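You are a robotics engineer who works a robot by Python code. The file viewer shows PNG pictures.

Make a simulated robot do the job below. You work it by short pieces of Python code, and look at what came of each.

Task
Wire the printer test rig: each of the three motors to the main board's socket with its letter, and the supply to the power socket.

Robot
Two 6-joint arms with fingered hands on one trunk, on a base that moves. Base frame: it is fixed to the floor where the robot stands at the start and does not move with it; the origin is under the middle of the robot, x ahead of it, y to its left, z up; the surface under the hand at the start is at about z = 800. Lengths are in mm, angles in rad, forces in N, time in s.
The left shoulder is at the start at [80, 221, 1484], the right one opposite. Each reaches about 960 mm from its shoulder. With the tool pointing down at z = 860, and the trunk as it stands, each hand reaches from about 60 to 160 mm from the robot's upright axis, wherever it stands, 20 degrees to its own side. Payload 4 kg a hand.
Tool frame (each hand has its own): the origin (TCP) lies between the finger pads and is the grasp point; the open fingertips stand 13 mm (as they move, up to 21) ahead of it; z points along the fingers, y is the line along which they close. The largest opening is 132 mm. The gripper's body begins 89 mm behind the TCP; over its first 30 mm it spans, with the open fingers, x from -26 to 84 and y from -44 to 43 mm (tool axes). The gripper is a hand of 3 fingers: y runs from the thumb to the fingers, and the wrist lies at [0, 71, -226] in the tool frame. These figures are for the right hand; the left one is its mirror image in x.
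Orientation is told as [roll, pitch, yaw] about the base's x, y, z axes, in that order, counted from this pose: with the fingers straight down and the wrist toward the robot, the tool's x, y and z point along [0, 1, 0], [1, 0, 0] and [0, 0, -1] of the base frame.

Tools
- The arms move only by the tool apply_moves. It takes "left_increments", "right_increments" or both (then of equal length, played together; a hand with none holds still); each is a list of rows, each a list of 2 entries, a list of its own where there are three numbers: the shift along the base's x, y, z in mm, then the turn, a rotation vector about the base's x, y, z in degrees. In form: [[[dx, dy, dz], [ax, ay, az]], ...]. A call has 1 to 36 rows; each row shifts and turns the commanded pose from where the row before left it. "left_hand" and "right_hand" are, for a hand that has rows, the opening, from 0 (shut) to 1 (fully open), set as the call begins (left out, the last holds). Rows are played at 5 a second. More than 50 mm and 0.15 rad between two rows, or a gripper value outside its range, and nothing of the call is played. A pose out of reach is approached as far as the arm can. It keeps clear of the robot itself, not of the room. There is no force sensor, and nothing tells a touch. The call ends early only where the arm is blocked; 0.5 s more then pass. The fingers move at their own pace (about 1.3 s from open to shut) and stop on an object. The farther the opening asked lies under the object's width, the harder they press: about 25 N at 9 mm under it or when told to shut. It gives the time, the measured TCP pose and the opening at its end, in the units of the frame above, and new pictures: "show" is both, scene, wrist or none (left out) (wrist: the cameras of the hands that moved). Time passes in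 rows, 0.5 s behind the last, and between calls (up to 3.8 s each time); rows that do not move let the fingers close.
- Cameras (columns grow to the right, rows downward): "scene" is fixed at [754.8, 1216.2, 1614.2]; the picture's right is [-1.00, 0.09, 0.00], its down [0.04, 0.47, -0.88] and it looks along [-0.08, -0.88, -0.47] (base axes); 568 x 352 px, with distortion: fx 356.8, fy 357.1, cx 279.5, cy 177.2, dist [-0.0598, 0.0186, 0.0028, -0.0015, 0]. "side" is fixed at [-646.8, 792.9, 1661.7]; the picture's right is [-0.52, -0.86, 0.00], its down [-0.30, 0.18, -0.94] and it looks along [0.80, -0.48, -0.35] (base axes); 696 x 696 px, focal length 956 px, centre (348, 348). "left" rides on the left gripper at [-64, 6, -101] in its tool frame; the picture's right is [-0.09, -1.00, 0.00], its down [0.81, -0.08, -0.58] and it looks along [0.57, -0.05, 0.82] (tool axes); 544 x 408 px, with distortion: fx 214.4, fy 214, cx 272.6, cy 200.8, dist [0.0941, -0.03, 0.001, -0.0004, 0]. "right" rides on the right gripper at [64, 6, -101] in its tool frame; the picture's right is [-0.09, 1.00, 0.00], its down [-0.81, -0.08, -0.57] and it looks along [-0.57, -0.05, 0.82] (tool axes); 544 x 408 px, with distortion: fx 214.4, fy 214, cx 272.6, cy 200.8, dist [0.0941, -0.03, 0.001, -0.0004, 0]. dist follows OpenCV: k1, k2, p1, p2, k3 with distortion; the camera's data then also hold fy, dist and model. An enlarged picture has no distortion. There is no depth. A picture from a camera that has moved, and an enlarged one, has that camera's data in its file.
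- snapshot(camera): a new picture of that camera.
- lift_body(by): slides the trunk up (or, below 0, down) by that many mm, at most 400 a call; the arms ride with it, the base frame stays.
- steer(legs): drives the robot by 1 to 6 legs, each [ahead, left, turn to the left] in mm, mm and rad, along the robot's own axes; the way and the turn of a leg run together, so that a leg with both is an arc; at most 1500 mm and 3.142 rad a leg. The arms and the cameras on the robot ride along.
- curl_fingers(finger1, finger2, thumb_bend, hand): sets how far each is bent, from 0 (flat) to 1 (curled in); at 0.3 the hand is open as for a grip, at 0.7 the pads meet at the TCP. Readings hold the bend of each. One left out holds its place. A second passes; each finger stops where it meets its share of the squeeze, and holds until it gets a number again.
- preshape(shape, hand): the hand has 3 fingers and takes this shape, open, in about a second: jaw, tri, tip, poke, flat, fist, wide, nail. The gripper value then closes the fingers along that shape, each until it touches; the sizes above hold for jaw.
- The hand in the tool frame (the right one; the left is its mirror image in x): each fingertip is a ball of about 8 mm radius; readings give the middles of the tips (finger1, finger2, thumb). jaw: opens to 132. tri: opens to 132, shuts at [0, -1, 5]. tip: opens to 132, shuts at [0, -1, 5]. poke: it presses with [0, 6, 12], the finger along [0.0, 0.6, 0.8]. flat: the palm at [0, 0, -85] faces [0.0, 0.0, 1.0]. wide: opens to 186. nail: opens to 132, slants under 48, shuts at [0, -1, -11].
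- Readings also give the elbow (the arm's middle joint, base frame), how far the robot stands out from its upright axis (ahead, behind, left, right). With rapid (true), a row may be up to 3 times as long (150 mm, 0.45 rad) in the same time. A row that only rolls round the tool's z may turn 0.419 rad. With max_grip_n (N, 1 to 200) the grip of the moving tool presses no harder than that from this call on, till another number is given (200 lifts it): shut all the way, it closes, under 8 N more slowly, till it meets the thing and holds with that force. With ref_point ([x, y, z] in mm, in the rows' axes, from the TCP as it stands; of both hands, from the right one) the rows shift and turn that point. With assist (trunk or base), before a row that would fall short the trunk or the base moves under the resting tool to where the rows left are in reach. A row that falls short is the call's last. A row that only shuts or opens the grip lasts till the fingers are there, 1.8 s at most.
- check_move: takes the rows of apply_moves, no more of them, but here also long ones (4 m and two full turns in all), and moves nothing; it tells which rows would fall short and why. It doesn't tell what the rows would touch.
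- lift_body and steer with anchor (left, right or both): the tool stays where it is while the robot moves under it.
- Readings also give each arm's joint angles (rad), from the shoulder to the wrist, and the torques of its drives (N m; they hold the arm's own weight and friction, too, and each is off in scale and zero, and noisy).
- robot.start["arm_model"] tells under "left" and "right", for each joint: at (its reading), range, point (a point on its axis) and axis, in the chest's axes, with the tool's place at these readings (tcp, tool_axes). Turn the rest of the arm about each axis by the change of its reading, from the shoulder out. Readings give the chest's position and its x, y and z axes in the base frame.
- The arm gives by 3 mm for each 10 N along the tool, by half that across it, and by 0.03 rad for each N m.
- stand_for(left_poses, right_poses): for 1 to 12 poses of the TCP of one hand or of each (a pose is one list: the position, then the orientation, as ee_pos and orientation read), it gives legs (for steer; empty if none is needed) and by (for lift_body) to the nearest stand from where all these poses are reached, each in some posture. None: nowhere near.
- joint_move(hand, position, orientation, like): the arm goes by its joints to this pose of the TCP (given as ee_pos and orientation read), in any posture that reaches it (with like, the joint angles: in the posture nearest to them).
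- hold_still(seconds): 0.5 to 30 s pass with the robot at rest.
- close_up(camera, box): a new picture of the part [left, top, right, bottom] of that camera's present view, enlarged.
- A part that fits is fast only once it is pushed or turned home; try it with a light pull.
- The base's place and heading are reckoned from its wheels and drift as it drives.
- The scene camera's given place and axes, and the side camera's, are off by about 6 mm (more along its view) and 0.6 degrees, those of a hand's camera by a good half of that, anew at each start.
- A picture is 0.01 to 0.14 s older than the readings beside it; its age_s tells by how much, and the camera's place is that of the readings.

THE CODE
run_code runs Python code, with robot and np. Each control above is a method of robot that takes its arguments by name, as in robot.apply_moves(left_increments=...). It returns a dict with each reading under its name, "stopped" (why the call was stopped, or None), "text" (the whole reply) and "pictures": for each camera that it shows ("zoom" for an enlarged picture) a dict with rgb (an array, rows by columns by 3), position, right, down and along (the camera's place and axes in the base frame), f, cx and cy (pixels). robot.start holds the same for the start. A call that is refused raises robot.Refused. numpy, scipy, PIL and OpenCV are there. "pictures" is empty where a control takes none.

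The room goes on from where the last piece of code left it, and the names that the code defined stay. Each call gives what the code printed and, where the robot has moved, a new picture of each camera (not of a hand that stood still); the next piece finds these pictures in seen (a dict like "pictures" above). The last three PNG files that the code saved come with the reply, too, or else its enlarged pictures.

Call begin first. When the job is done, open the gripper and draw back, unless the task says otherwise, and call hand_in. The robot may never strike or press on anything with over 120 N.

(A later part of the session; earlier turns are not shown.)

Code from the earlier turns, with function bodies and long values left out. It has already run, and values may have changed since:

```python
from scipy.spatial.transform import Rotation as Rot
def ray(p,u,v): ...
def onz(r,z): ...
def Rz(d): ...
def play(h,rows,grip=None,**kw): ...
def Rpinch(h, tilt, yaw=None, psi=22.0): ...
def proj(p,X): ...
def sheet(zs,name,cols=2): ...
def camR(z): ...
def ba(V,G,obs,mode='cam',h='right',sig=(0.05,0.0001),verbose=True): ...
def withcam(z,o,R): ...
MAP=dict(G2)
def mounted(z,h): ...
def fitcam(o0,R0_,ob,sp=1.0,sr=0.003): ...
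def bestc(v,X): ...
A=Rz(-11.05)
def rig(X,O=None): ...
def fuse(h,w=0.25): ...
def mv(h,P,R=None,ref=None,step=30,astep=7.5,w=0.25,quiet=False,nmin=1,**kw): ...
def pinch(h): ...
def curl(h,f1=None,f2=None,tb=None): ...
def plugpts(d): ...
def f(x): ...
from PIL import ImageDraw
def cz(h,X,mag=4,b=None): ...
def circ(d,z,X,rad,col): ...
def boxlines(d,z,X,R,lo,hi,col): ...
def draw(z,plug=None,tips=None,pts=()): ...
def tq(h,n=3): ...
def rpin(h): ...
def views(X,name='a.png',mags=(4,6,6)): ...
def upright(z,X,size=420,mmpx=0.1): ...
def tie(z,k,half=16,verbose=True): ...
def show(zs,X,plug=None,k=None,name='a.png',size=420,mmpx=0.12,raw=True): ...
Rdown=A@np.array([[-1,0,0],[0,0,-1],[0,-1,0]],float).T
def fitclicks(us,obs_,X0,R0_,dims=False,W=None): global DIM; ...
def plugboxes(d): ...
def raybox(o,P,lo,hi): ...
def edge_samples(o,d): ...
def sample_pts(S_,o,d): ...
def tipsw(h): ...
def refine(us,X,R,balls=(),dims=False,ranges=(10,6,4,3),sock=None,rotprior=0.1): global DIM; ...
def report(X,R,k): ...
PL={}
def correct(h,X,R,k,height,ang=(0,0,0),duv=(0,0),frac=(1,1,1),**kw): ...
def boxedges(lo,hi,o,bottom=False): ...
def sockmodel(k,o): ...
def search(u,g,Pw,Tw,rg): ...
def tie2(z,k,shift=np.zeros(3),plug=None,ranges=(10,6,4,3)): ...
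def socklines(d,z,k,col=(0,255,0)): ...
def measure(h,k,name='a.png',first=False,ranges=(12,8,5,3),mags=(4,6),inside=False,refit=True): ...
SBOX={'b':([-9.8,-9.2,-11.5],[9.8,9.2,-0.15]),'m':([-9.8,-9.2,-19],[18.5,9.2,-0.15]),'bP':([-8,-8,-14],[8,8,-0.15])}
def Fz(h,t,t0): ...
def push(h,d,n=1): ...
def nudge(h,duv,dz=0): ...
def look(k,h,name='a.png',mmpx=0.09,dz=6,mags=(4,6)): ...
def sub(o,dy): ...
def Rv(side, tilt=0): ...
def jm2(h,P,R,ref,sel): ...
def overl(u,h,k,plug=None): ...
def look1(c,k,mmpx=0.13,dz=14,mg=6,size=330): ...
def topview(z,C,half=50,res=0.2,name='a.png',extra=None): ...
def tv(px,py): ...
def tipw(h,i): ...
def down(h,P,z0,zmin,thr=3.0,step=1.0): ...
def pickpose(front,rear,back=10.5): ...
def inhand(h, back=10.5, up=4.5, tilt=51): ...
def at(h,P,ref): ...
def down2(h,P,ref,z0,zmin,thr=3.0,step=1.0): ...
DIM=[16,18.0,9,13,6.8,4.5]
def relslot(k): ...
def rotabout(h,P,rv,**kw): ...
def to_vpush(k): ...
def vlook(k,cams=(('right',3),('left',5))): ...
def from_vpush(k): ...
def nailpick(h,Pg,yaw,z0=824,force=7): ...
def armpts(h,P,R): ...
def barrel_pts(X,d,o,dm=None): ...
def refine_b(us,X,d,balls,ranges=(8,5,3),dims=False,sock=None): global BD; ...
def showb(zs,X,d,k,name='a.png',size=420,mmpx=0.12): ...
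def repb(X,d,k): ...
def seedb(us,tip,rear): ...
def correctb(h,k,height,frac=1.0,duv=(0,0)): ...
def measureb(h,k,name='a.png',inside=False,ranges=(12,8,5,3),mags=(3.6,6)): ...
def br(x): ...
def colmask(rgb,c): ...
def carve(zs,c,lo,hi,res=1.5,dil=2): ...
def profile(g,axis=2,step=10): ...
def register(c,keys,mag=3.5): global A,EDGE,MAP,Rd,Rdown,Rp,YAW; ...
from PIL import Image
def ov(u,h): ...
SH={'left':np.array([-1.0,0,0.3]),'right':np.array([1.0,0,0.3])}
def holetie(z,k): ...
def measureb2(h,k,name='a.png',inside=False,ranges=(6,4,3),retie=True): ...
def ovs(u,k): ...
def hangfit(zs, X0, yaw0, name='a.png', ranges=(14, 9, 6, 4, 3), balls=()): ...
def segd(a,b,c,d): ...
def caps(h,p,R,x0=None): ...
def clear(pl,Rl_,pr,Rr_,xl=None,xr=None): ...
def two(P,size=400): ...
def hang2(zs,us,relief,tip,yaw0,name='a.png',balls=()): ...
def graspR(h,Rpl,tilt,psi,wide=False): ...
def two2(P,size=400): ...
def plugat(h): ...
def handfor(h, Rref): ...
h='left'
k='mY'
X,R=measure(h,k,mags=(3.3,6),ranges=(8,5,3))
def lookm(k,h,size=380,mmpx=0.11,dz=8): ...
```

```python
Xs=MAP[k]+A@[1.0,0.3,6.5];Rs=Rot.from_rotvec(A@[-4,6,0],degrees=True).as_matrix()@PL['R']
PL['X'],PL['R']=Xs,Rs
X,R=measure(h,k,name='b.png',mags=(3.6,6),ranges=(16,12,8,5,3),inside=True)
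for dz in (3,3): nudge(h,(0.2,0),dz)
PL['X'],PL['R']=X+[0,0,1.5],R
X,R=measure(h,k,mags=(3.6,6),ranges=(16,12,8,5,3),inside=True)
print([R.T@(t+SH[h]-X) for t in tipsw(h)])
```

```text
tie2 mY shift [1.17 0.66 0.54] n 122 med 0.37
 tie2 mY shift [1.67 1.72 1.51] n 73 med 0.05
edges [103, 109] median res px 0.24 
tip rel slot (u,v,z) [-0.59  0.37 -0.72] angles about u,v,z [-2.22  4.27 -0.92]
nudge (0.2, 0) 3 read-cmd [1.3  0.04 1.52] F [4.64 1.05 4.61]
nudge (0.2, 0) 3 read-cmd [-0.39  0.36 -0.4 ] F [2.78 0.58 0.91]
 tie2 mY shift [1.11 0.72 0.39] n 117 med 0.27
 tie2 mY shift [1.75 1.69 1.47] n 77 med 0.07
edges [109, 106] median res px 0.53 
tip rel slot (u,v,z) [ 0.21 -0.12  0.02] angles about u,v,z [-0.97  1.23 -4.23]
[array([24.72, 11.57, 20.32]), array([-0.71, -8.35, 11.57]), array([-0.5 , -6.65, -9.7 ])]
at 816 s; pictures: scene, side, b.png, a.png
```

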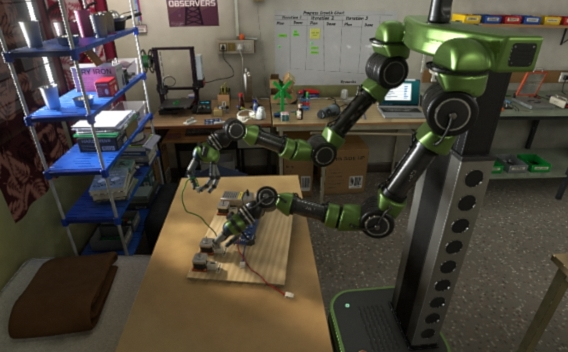

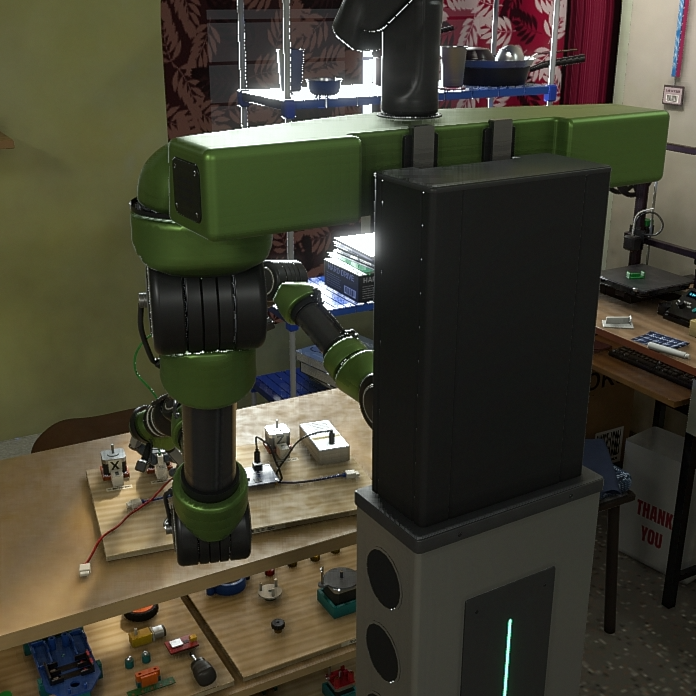

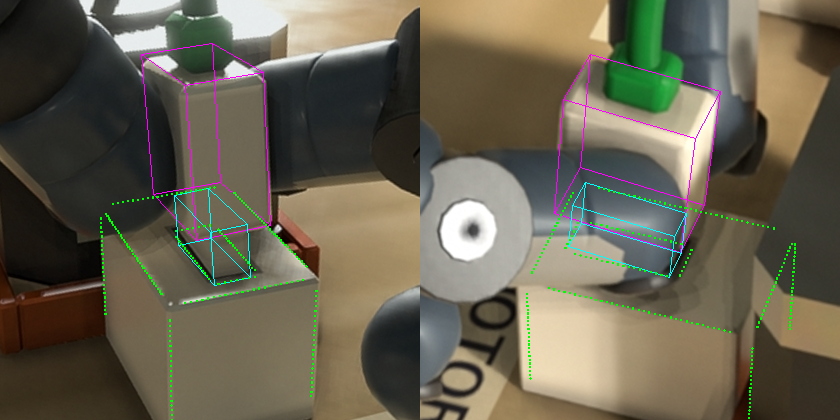

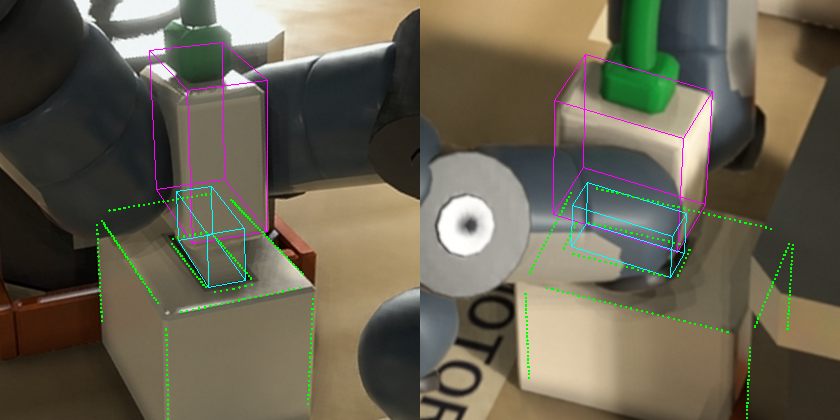

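```python
nudge(h,(0,0),2.0)
robot.hold_still(seconds=0.5)
zl=cz('left',MAP[k]+[0,0,3],6);zl,SH['left']=tie2(zl,k,SH['left'],(PL['X'],PL['R']))
zr=cz('right',MAP[k]+[0,0,3],6);zr,SH['right']=tie2(zr,k,SH['right'],(PL['X'],PL['R']))
ul=upright(zl,MAP[k]+[0,0,3],700,0.045);ur=upright(zr,MAP[k]+[0,0,3],700,0.06)
def enh(u,g=0.7):
    x=u['rgb'].astype(np.float32);lo,hi=np.percentile(x,[1,97]);return (255*np.clip((x-lo)/(hi-lo),0,1)**g).astype(np.uint8)
sheet([enh(ul,0.9),enh(ur,0.9)],'a.png')
```

```text
nudge (0, 0) 2.0 read-cmd [ 0.24 -0.85 -1.22] F [ 0.14  0.08 -0.8 ]
 tie2 mY shift [1.3  0.68 0.73] n 155 med 0.64
 tie2 mY shift [1.75 1.68 1.46] n 82 med 0.05
at 817 s; pictures: scene, side, a.png
```

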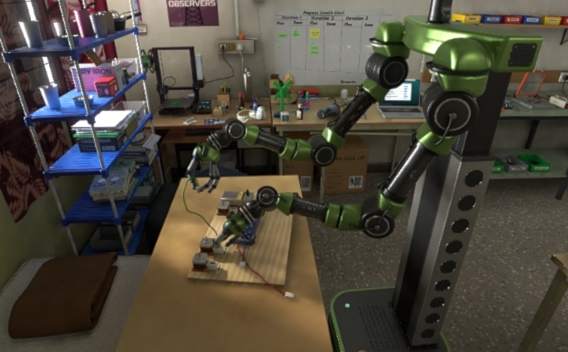

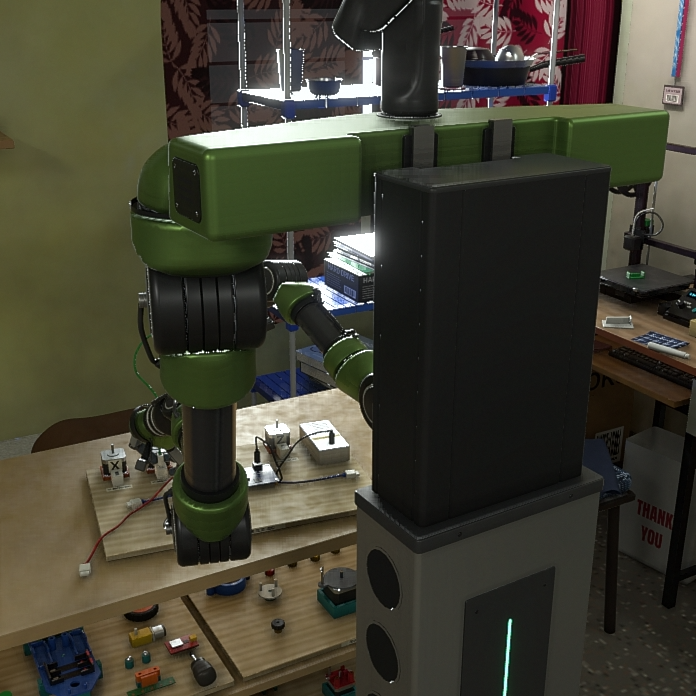

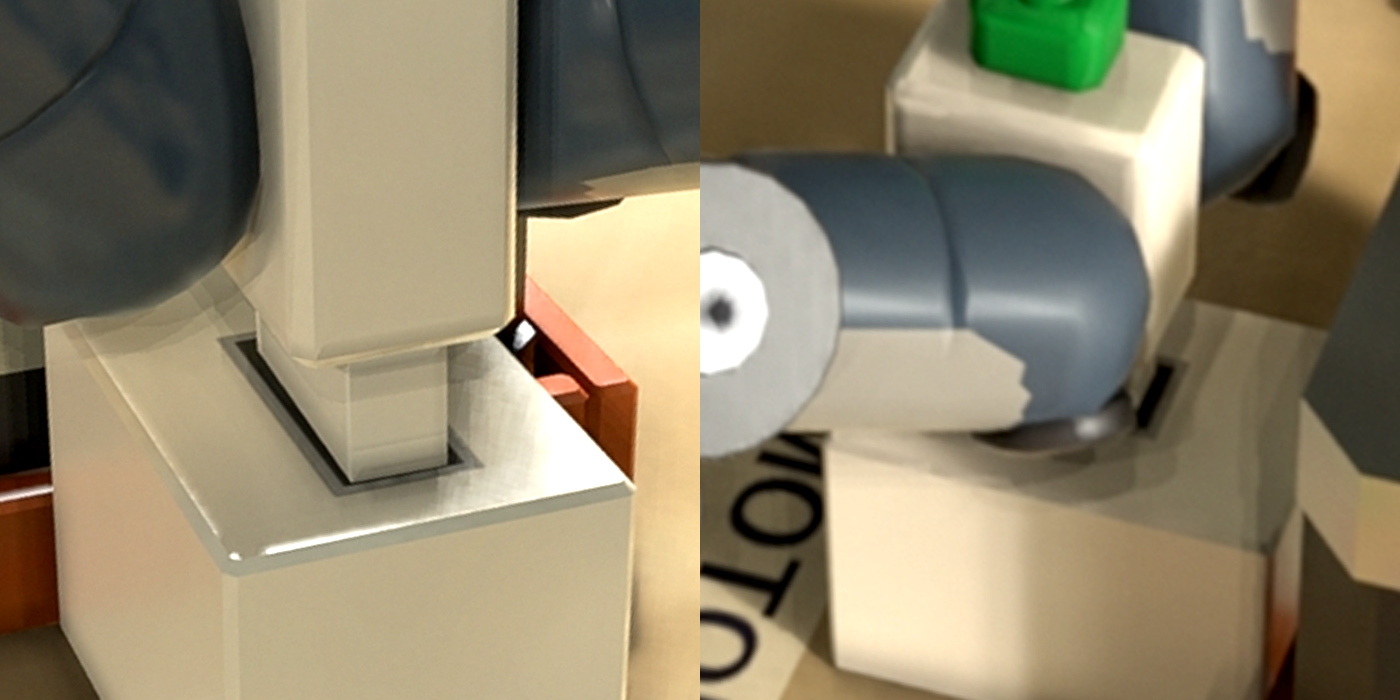

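```python
for nm,p in dict(tnl=(350,481),tnr=(447,463),tfl=(258,347),snl=(343,487),snr=(462,463),sfl=(235,341),onl=(335,495),onr=(483,465),ofl=(219,338)).items():
    print(nm,[ (A.T@(onz(ul,*p,MAP[k][2]+dz)-MAP[k]))[:2] for dz in ((0,0.7,1.5) if nm[0]=='t' else (0,))])
for nm,p in dict(sfr=(1143,427),sfl=(1174,366),tf=(1133,392)).items():
    print(nm,[ (A.T@(onz(ur,p[0]-700,p[1],MAP[k][2]+dz)-MAP[k]))[:2] for dz in ((0,0.7,1.5) if nm[0]=='t' else (0,))])
PL['X']=MAP[k]+A@[-0.5,0,7.5]
X,R=measure(h,k,mags=(3.6,6),ranges=(12,8,5,3))
```

```text
Traceback (most recent call last):
  File "code156", line 2, in <module>
    print(nm,[ (A.T@(onz(ul,*p,MAP[k][2]+dz)-MAP[k]))[:2] for dz in ((0,0.7,1.5) if nm[0]=='t' else (0,))])
                     ~~~^^^^^^^^^^^^^^^^^^^^
TypeError: onz() takes 2 positional arguments but 4 were given
at 817 s; pictures: none, as the robot has not moved
```

```python
def rel2(u,p,dz): 
    o,d=ray(u,*p);return (A.T@(o+d*(MAP[k][2]+dz-o[2])/d[2]-MAP[k]))[:2]
for nm,p in dict(tnl=(350,481),tnr=(447,463),tfl=(258,347),snl=(343,487),snr=(462,463),sfl=(235,341),onl=(335,495),onr=(483,465),ofl=(219,338)).items():
    print(nm,[rel2(ul,p,dz) for dz in ((0,0.7,1.5) if nm[0]=='t' else (0,))])
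for nm,p in dict(sfr=(1143,427),sfl=(1174,366),tf=(1133,392)).items():
    print(nm,[rel2(ur,(p[0]-700,p[1]),dz) for dz in ((0,0.7,1.5) if nm[0]=='t' else (0,))])
PL['X']=MAP[k]+A@[-0.5,0,7.5]
X,R=measure(h,k,mags=(3.6,6),ranges=(12,8,5,3))
```

```text
tnl [array([-6.14,  2.38]), array([-7.25,  2.82]), array([-8.52,  3.31])]
tnr [array([-6.23, -2.16]), array([-7.35, -1.68]), array([-8.62, -1.12])]
tfl [array([7.13, 1.86]), array([5.87, 2.3 ]), array([4.43, 2.8 ])]
snl [array([-6.5 ,  2.85])]
snr [array([-6.47, -2.78])]
sfl [array([8.11, 2.67])]
onl [array([-7.01,  3.42])]
onr [array([-6.97, -3.56])]
ofl [array([8.68, 3.27])]
sfr [array([ 6.45, -1.59])]
sfl [array([6.62, 3.98])]
tf [array([4.96, 1.05]), array([5.17, 0.38]), array([ 5.41, -0.4 ])]
 tie2 mY shift [1.52 0.78 0.97] n 144 med 0.49
 tie2 mY shift [1.74 1.68 1.46] n 74 med 0.04
edges [125, 109] median res px 0.32 
tip rel slot (u,v,z) [-0.55  0.44  0.55] angles about u,v,z [-0.85  0.59 -1.37]
at 817 s; pictures: a.png
```

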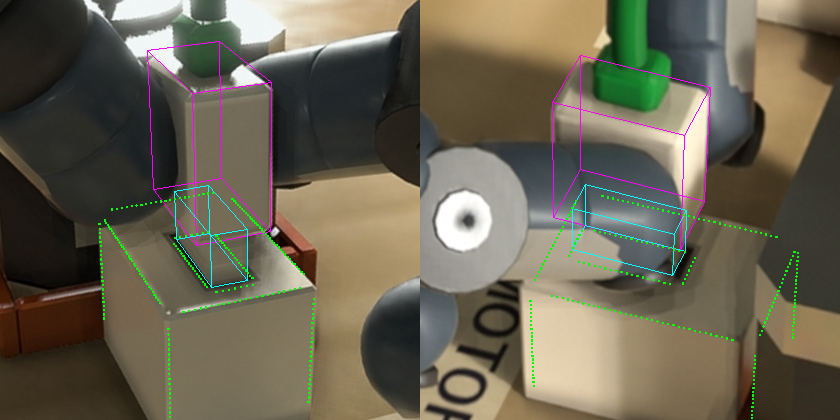

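```python
nudge(h,(0,0),1.0)
rotabout(h,X,(0.5,0,1.5));nudge(h,(0.75,-0.1),0)
def close2(k,h,size=520):
    o='left' if h=='right' else 'right';out=[]
    for c,mm in ((h,0.055),(o,0.075)):
        z=cz(c,MAP[k]+[0,0,3],6);z=withcam(z,z['position']+SH[c],camR(z));out.append(upright(z,MAP[k]+[0,0,3],size,mm))
    return out
u1=close2(k,h)
PL['t0']=tq(h,2)
for dz in (-1.2,-1.2,-1.2,-1.0): nudge(h,(-0.05,0),dz)
u2=close2(k,h)
sheet([enh(u,0.9) for u in u1+u2],'a.png')
```

```text
nudge (0, 0) 1.0 read-cmd [0.66 0.66 0.7 ] F [ 1.26  0.17 -1.05]
nudge (0.75, -0.1) 0 read-cmd [-0.07  1.18  1.05] F [ 0.18 -0.56  0.01]
nudge (-0.05, 0) -1.2 read-cmd [0.03 0.87 1.36] F [-1.04  0.41  2.83]
nudge (-0.05, 0) -1.2 read-cmd [-1.31  0.19  0.36] F [-0.78  0.41  3.28]
nudge (-0.05, 0) -1.2 read-cmd [ 1.31 -0.94  1.06] F [-1.75  0.1   4.82]
nudge (-0.05, 0) -1.0 read-cmd [ 1.43 -0.82  1.96] F [-1.31  0.38  5.02]
at 824 s; pictures: scene, side, a.png
```

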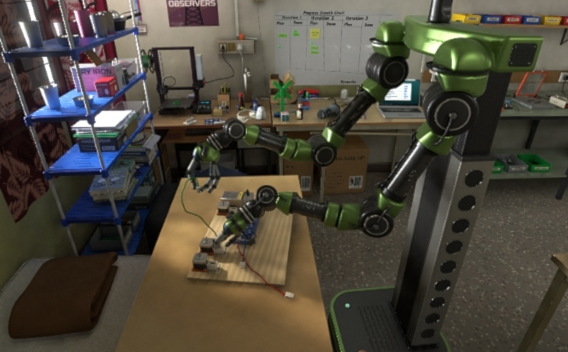

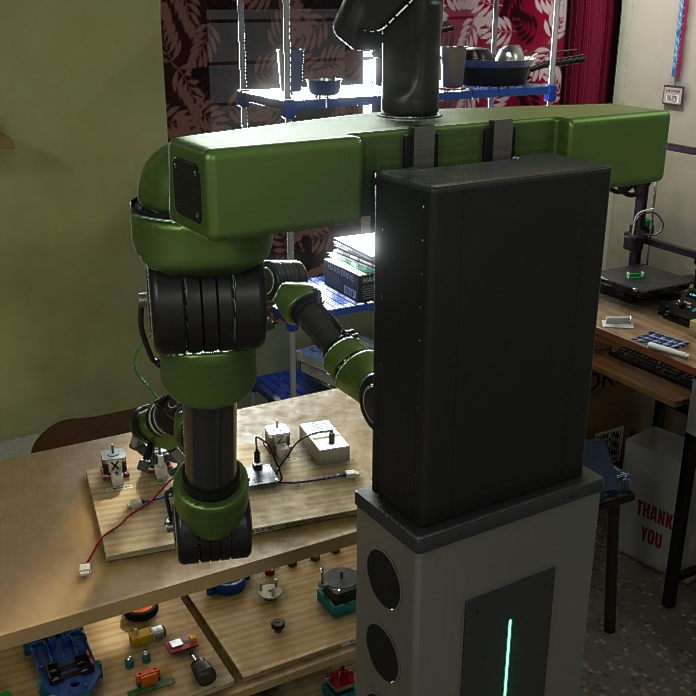

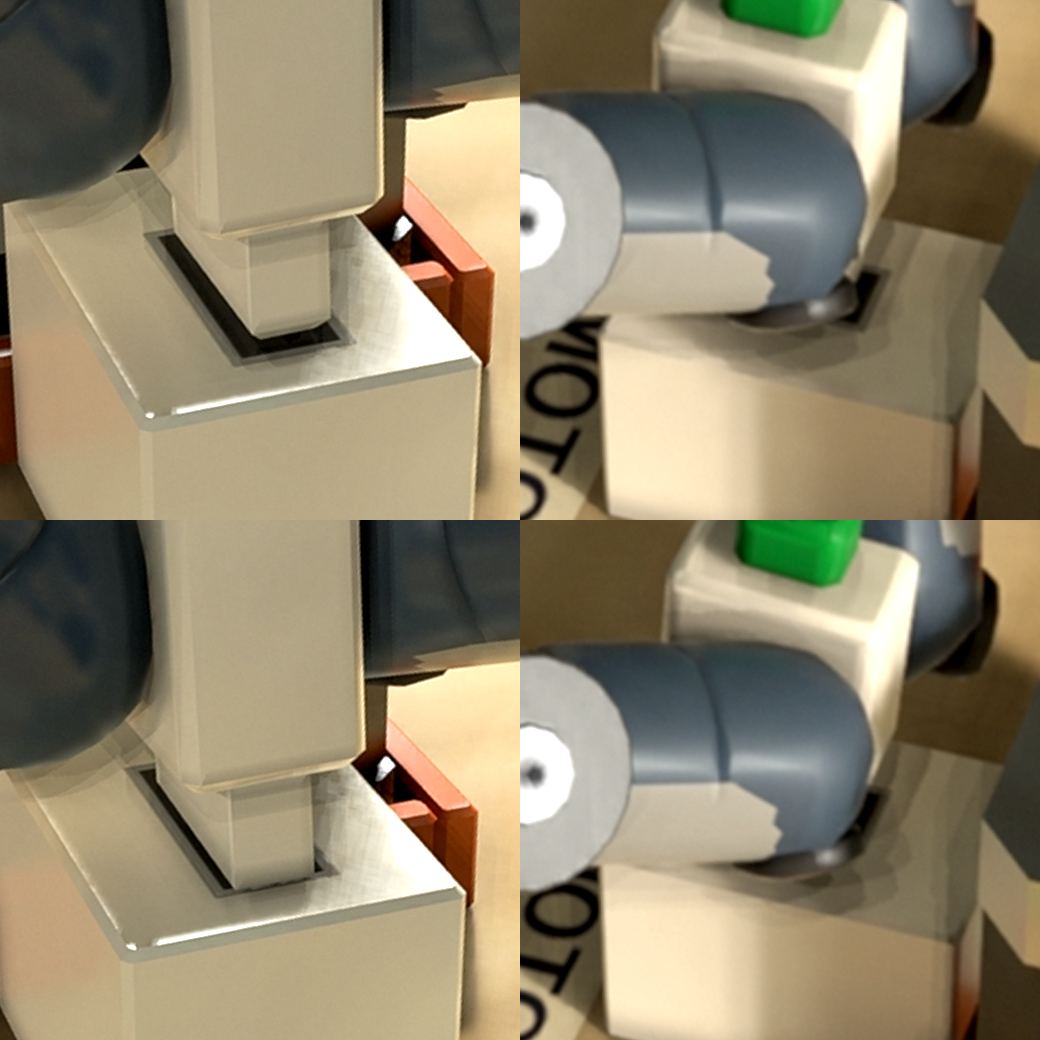

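```python
nudge(h,(0,0),4.2)
nudge(h,(1.3,0),0)
u1=close2(k,h)
PL['t0']=tq(h,2)
for dz in (-1.2,-1.2,-1.2,-1.0): nudge(h,(0,0),dz)
u2=close2(k,h)
sheet([enh(u,0.9) for u in u1+u2],'a.png')
```

```text
nudge (0, 0) 4.2 read-cmd [1.   0.32 1.15] F [-0.77  0.24  0.87]
nudge (1.3, 0) 0 read-cmd [0.2  0.41 0.37] F [-1.62  0.01  1.03]
nudge (0, 0) -1.2 read-cmd [ 1.43 -0.67  0.27] F [-1.15  0.08  1.11]
nudge (0, 0) -1.2 read-cmd [0.27 0.02 1.17] F [-0.25  0.1   1.52]
nudge (0, 0) -1.2 read-cmd [0.18 0.   2.27] F [-0.72  0.01  2.87]
nudge (0, 0) -1.0 read-cmd [1.05 0.28 2.49] F [-1.19  0.    4.81]
at 830 s; pictures: scene, side, a.png
```

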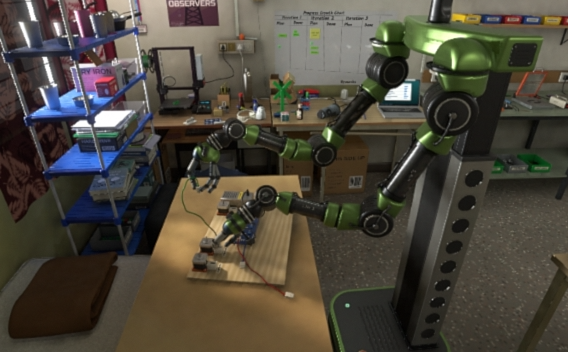

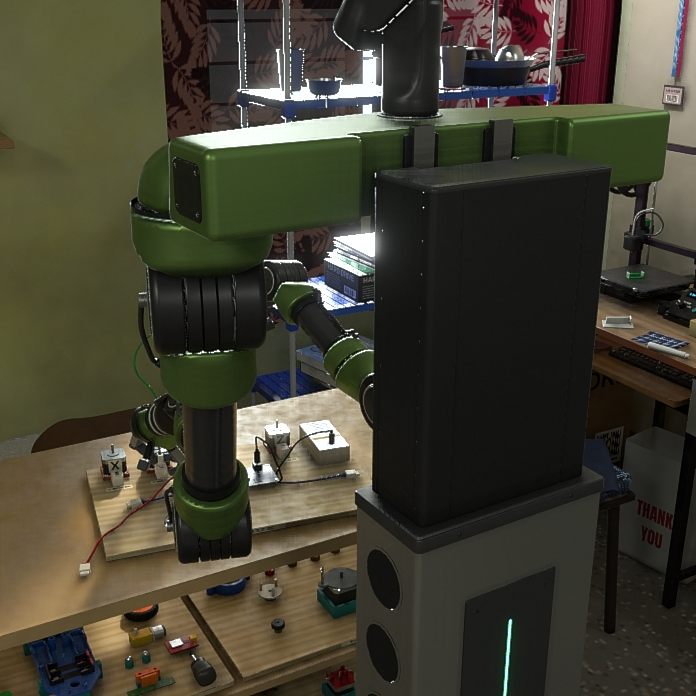

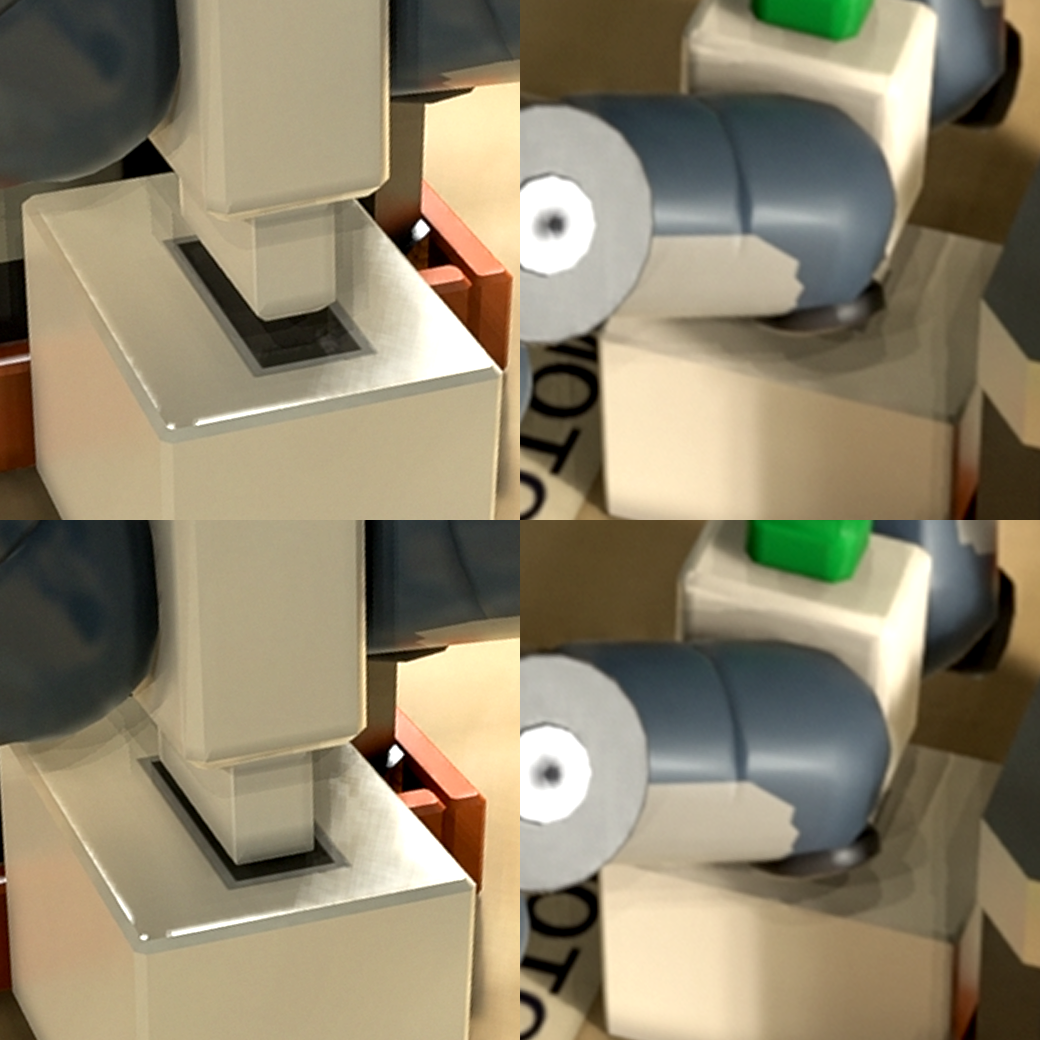

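```python
nudge(h,(0,0),2.0)
nudge(h,(-0.75,0),0)
u1=close2(k,h)
for dz in (-1.2,-1.2,-1.0): nudge(h,(-0.05,0),dz)
u2=close2(k,h)
sheet([enh(u,0.9) for u in u1+u2],'a.png')
```

```text
nudge (0, 0) 2.0 read-cmd [0.83 0.34 0.49] F [1.46 0.58 1.97]
nudge (-0.75, 0) 0 read-cmd [-0.49  0.55  1.68] F [2.6  0.63 0.98]
nudge (-0.05, 0) -1.2 read-cmd [-0.54  0.53  2.48] F [-0.16  0.34  3.49]
nudge (-0.05, 0) -1.2 read-cmd [0.15 0.36 3.08] F [-0.54  0.17  4.87]
nudge (-0.05, 0) -1.0 read-cmd [0.2  0.34 3.79] F [-0.32  0.25  5.64]
at 833 s; pictures: scene, side, a.png
```

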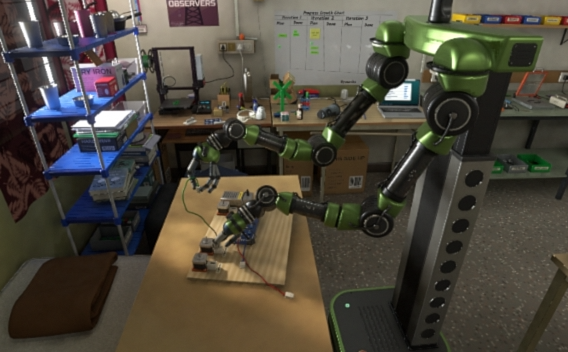

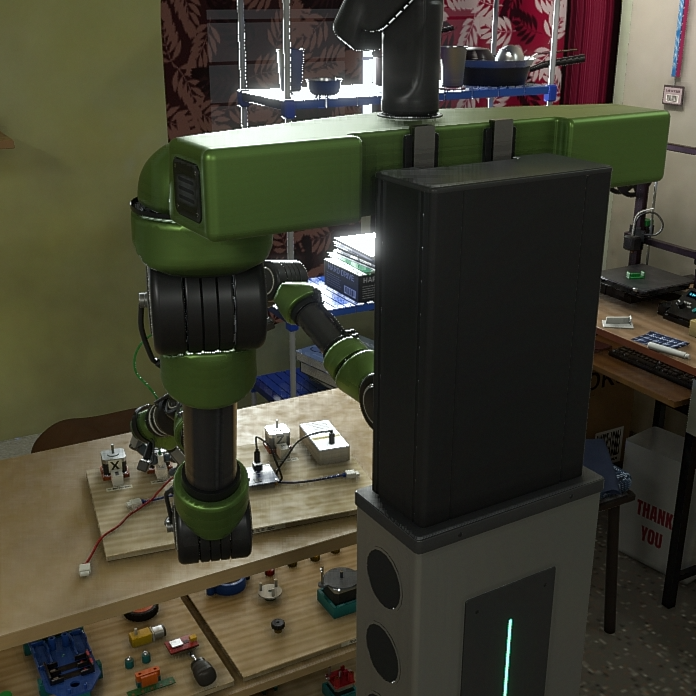

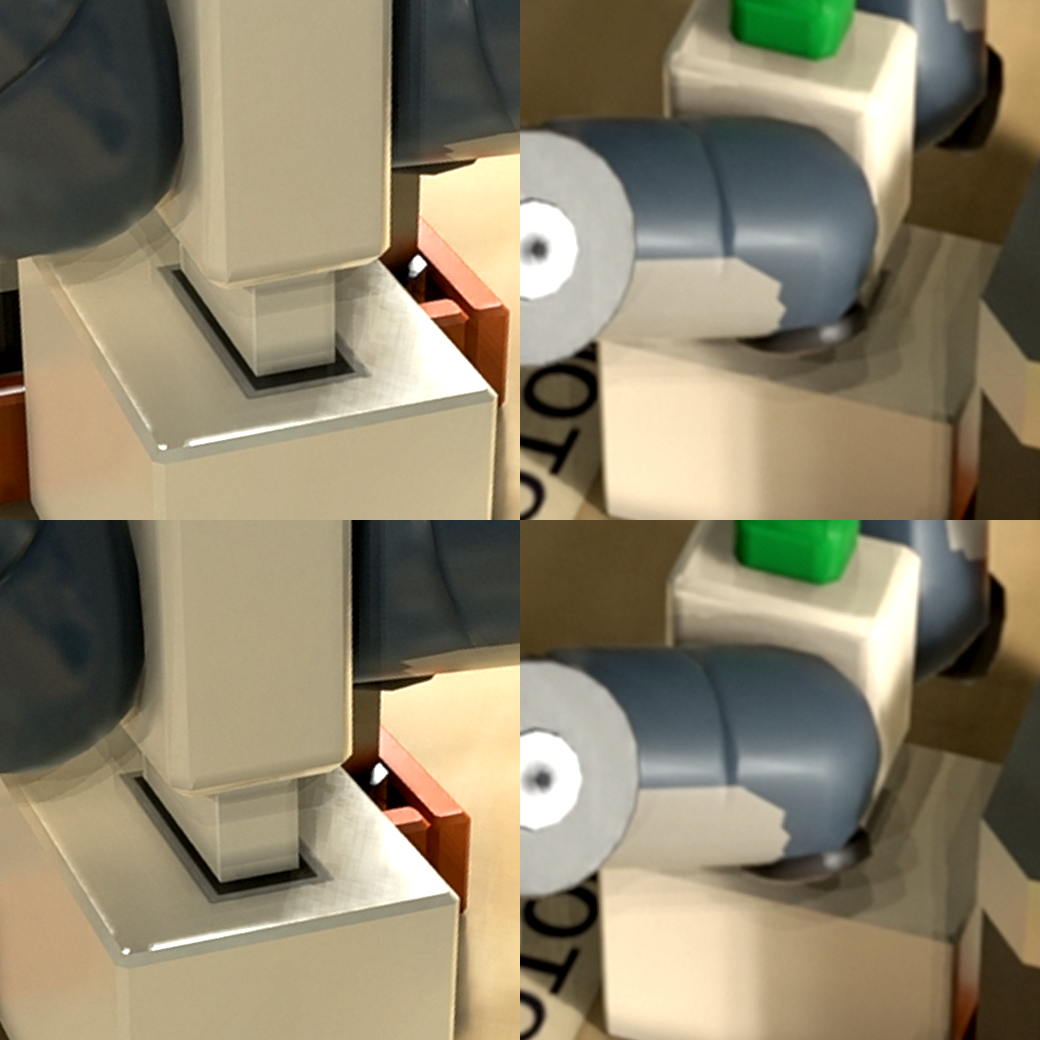

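```python
play(h,[[[0,0,0],[0,0,0]]],max_grip_n=200)
curl(h,None,0.76,0.76)
u1=close2(k,h)
for dz in (-1.2,-1.2,-1.2): nudge(h,(-0.1,0),dz)
u2=close2(k,h)
sheet([enh(u,0.9) for u in u1+u2],'a.png')
```

```text
left tips [[-11.7, 33.7, 4.9], [11.8, 10.7, 3.9], [0.3, -7.2, 3.2]] [0.55, 0.69, 0.72]
nudge (-0.1, 0) -1.2 read-cmd [0.73 1.24 4.19] F [-0.47  0.47  5.9 ]
nudge (-0.1, 0) -1.2 read-cmd [0.93 1.26 5.22] F [-0.71  0.61  7.46]
nudge (-0.1, 0) -1.2 read-cmd [2.2  0.47 5.31] F [1.19 1.02 7.49]
at 835 s; pictures: scene, side, a.png
```

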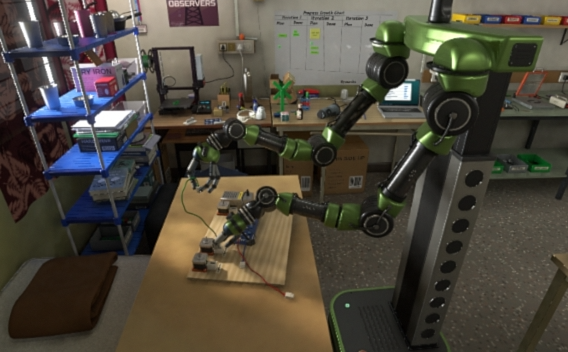

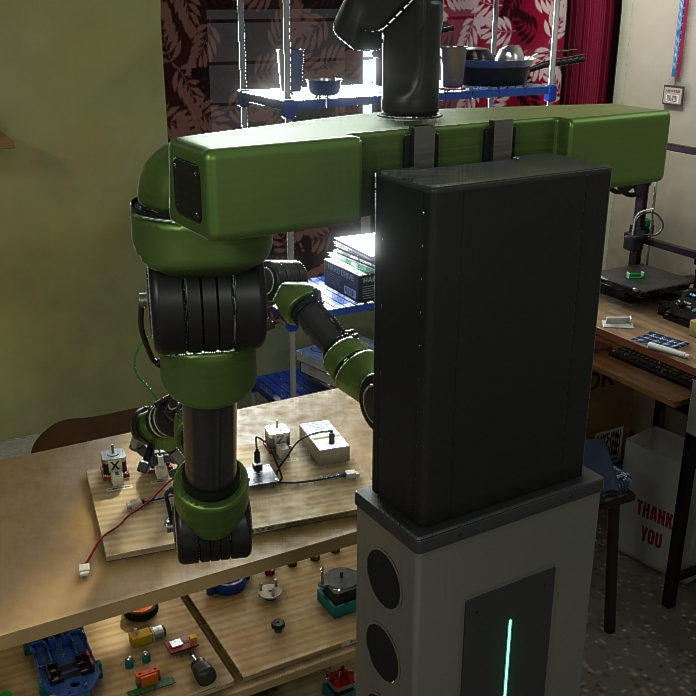

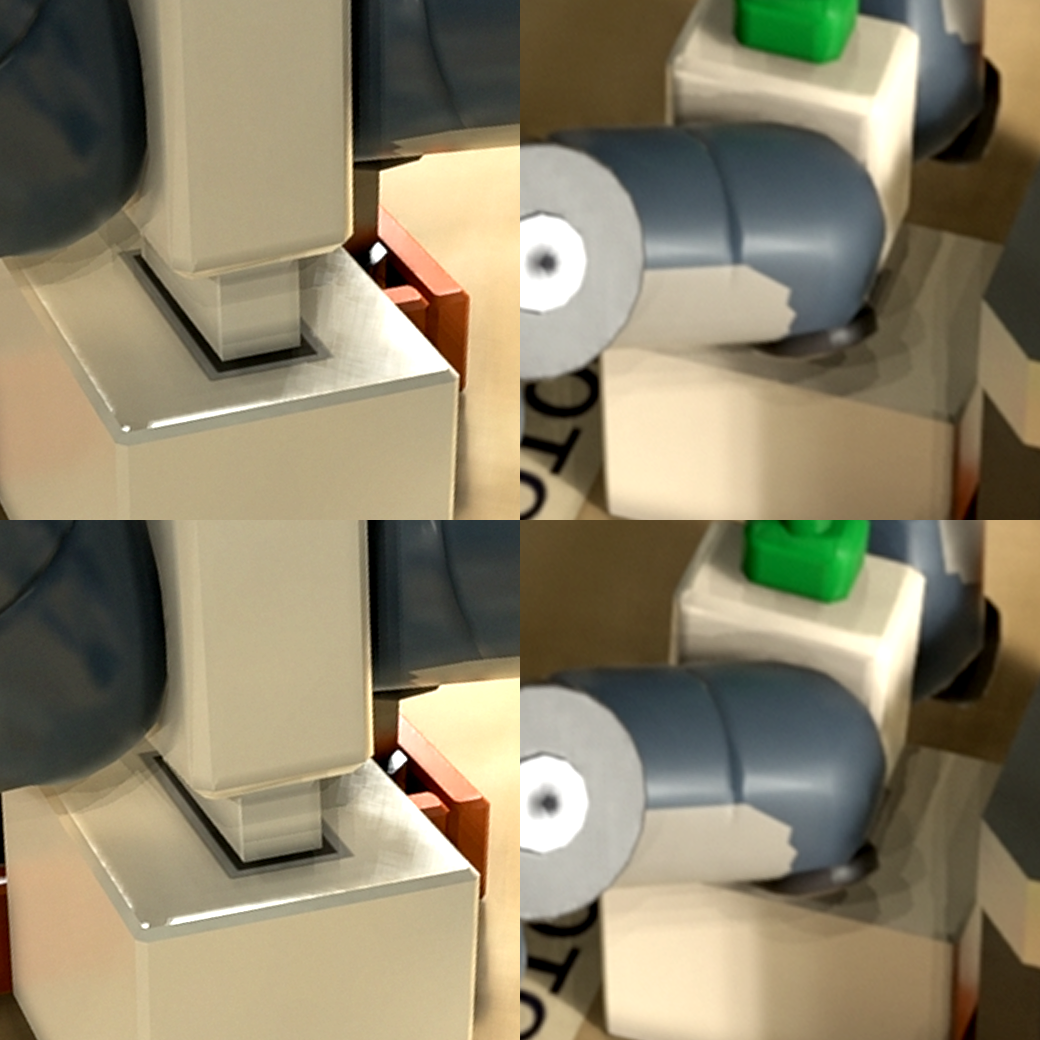

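```python
for dz in (-1.2,-1.2,-1.2): nudge(h,(-0.35,0),dz)
u1=close2(k,h)
for dz in (3,3): nudge(h,(0.2,0),dz)
PL['X']=MAP[k]+A@[0.5,0,3.3];PL['R']=Rot.from_rotvec(A@[0,3,0],degrees=True).as_matrix()@R
X,R=measure(h,k,name='b.png',mags=(3.6,6),ranges=(14,10,6,3),inside=True)
print([R.T@(t+SH[h]-X) for t in tipsw(h)])
u2=close2(k,h)
sheet([enh(u,0.9) for u in u1+u2],'a.png')
```

```text
nudge (-0.35, 0) -1.2 read-cmd [2.57 0.37 6.02] F [0.64 0.93 8.59]
nudge (-0.35, 0) -1.2 read-cmd [2.37 0.56 5.52] F [0.86 1.05 8.91]
nudge (-0.35, 0) -1.2 read-cmd [2.82 0.07 6.42] F [1.52 1.29 9.91]
nudge (0.2, 0) 3 read-cmd [2.72 0.1  3.19] F [3.06 1.33 3.11]
nudge (0.2, 0) 3 read-cmd [2.3  0.16 0.57] F [1.75 0.71 0.53]
 tie2 mY shift [1.26 0.12 1.22] n 115 med 0.87
 tie2 mY shift [2.43 2.1  1.79] n 85 med 0.24
edges [67, 101] median res px 0.34 
tip rel slot (u,v,z) [ 1.29 -0.7  -3.37] angles about u,v,z [-1.61  1.77 -0.51]
[array([26.19, 12.61, 19.29]), array([ 0.84, -7.17, 12.34]), array([ 1.78, -6.97, -9.17])]
at 838 s; pictures: scene, side, b.png, a.png
```

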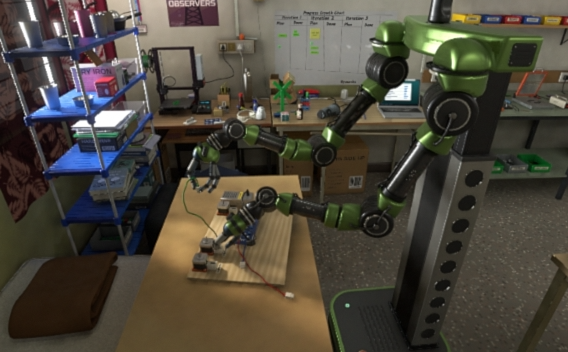

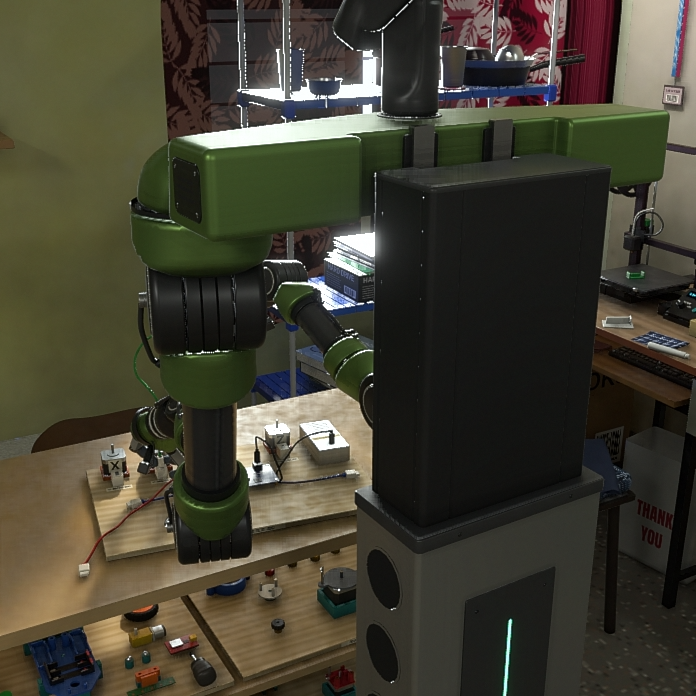

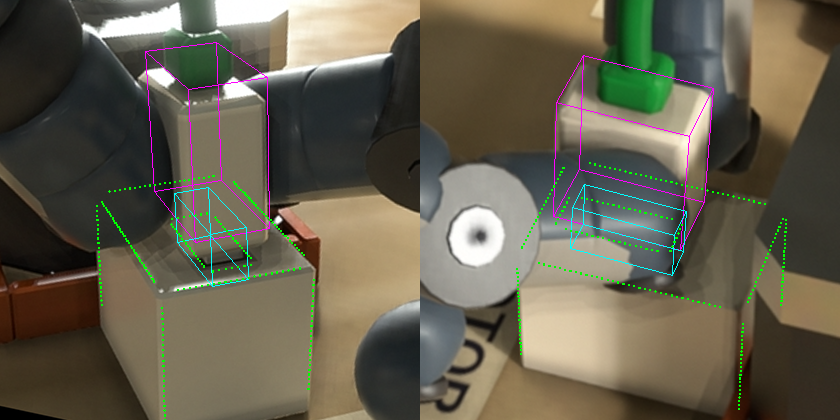

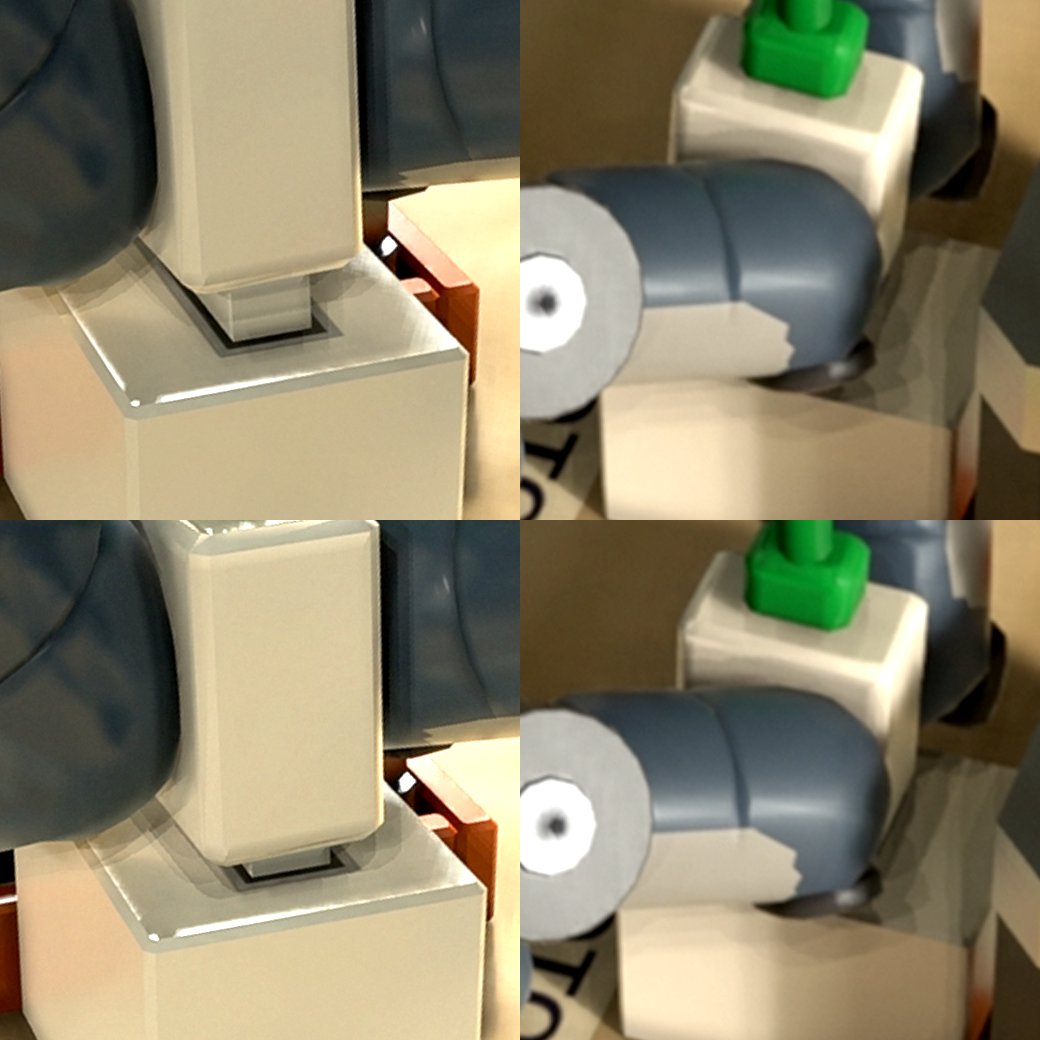

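```python
nudge(h,(1.2,0),0.5)
curl(h,None,0.66,0.67)
nudge(h,(0,0),5.5)
u0=close2(k,h)
curl(h,None,0.685,0.695);curl(h,None,0.76,0.76)
PL['t0']=tq(h,2)
for dz in (-2,-2,-2,-1.5,-1.5): nudge(h,(-0.25,0),dz)
robot.hold_still(seconds=1)
u2=close2(k,h)
sheet([enh(u,0.9) for u in u0+u2],'a.png')
```

```text
nudge (1.2, 0) 0.5 read-cmd [1.49 0.24 0.16] F [-1.51  0.07  0.37]
left tips [[-11.7, 33.7, 4.9], [12.3, 16.0, 4.9], [0.3, -14.1, 4.3]] [0.55, 0.66, 0.67]
nudge (0, 0) 5.5 read-cmd [ 1.77 -0.62 -0.34] F [ 0.68  0.11 -1.11]
left tips [[-11.7, 33.7, 4.9], [11.6, 11.0, 4.6], [-0.1, -11.7, 4.7]] [0.55, 0.68, 0.68]
left tips [[-11.7, 33.7, 4.9], [11.6, 11.0, 4.6], [0.9, -6.7, 2.6]] [0.55, 0.68, 0.72]
nudge (-0.25, 0) -2 read-cmd [ 2.45 -0.24  1.48] F [-1.03 -1.02  3.07]
nudge (-0.25, 0) -2 read-cmd [ 2.71 -0.35  3.29] F [ 1.04 -0.39  4.1 ]
nudge (-0.25, 0) -2 read-cmd [ 2.67 -0.91  4.3 ] F [ 1.75 -0.2   6.57]
nudge (-0.25, 0) -1.5 read-cmd [ 1.96 -0.19  5.42] F [2.31 0.06 8.1 ]
nudge (-0.25, 0) -1.5 read-cmd [ 3.9  -1.48  5.92] F [ 0.98 -0.07  9.83]
at 847 s; pictures: scene, side, a.png
```

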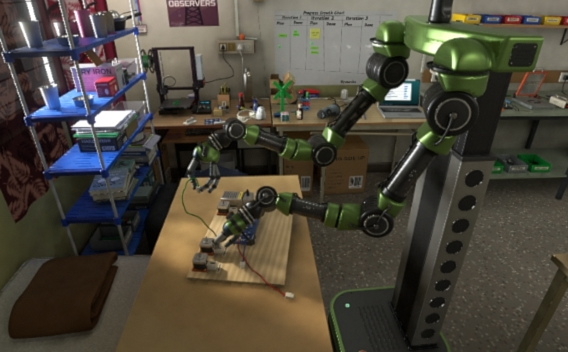

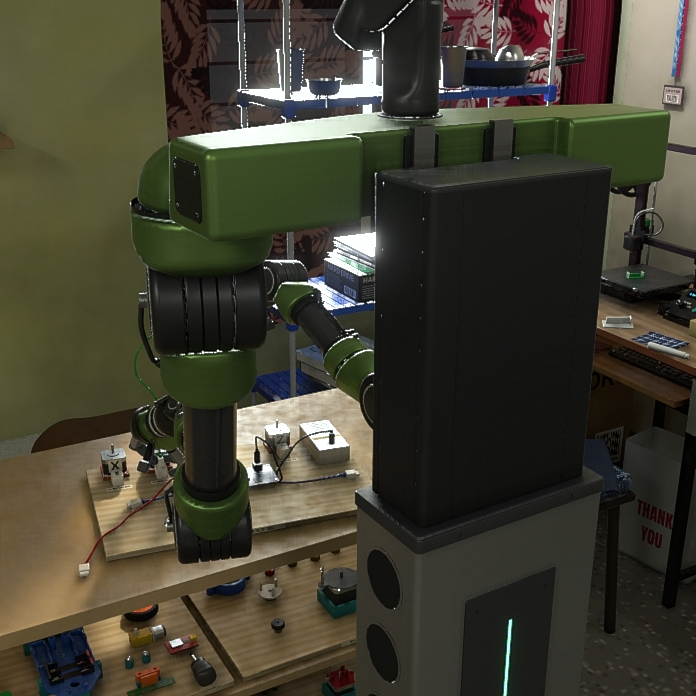

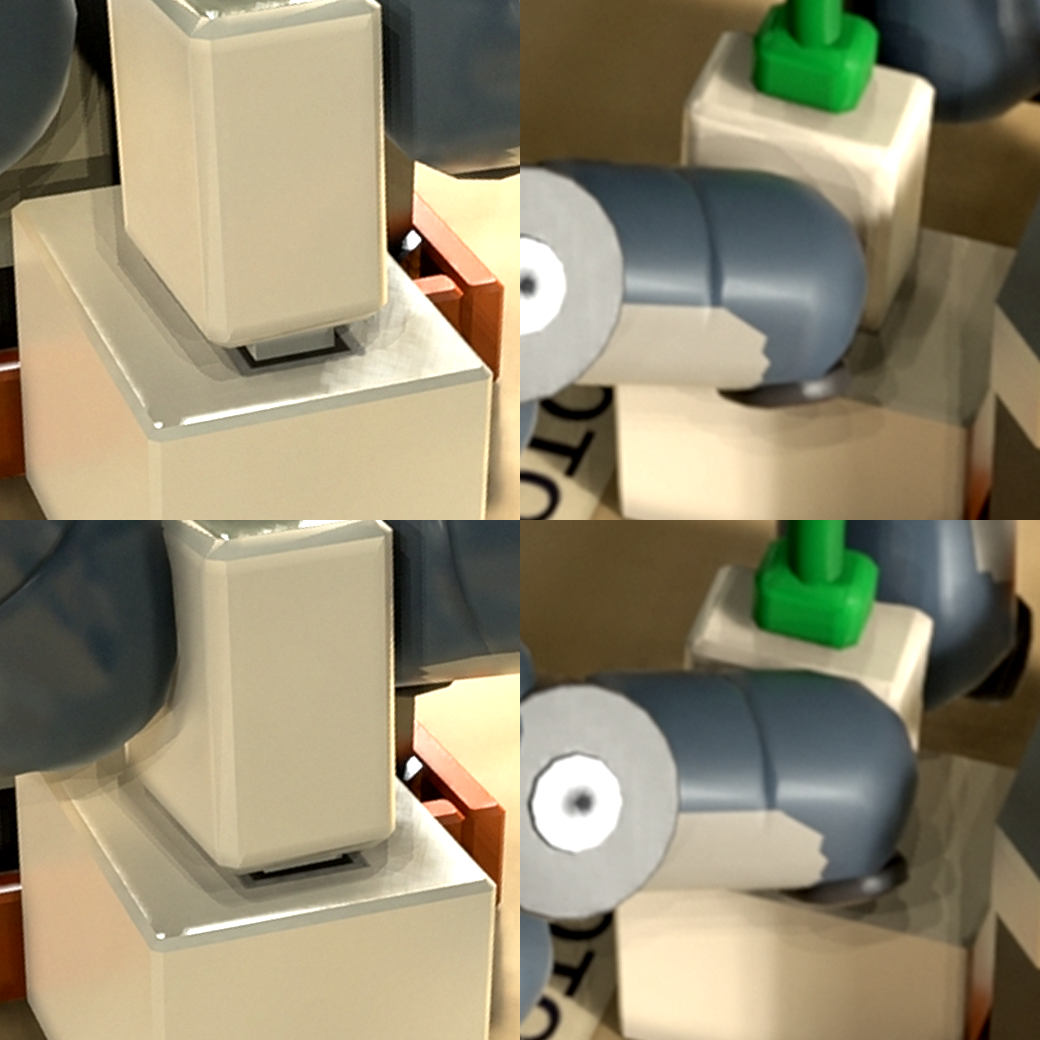

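```python
ims=[]
for i in range(2):
    for dz in (-1.5,-1.5): nudge(h,(-0.5,0.1),dz)
    robot.hold_still(seconds=1)
    ims+=close2(k,h)
sheet([enh(u,0.9) for u in ims],'a.png')
```

```text
nudge (-0.5, 0.1) -1.5 read-cmd [ 4.21 -1.61  7.32] F [3.23 0.4  8.45]
nudge (-0.5, 0.1) -1.5 read-cmd [ 3.71 -0.79  8.64] F [ 2.97 -0.52 11.05]
nudge (-0.5, 0.1) -1.5 read-cmd [ 3.99 -0.84  9.85] F [ 1.88 -1.34 12.97]
nudge (-0.5, 0.1) -1.5 read-cmd [ 3.26 -1.39  8.98] F [ 5.18 -1.22 15.01]
at 852 s; pictures: scene, side, a.png
```

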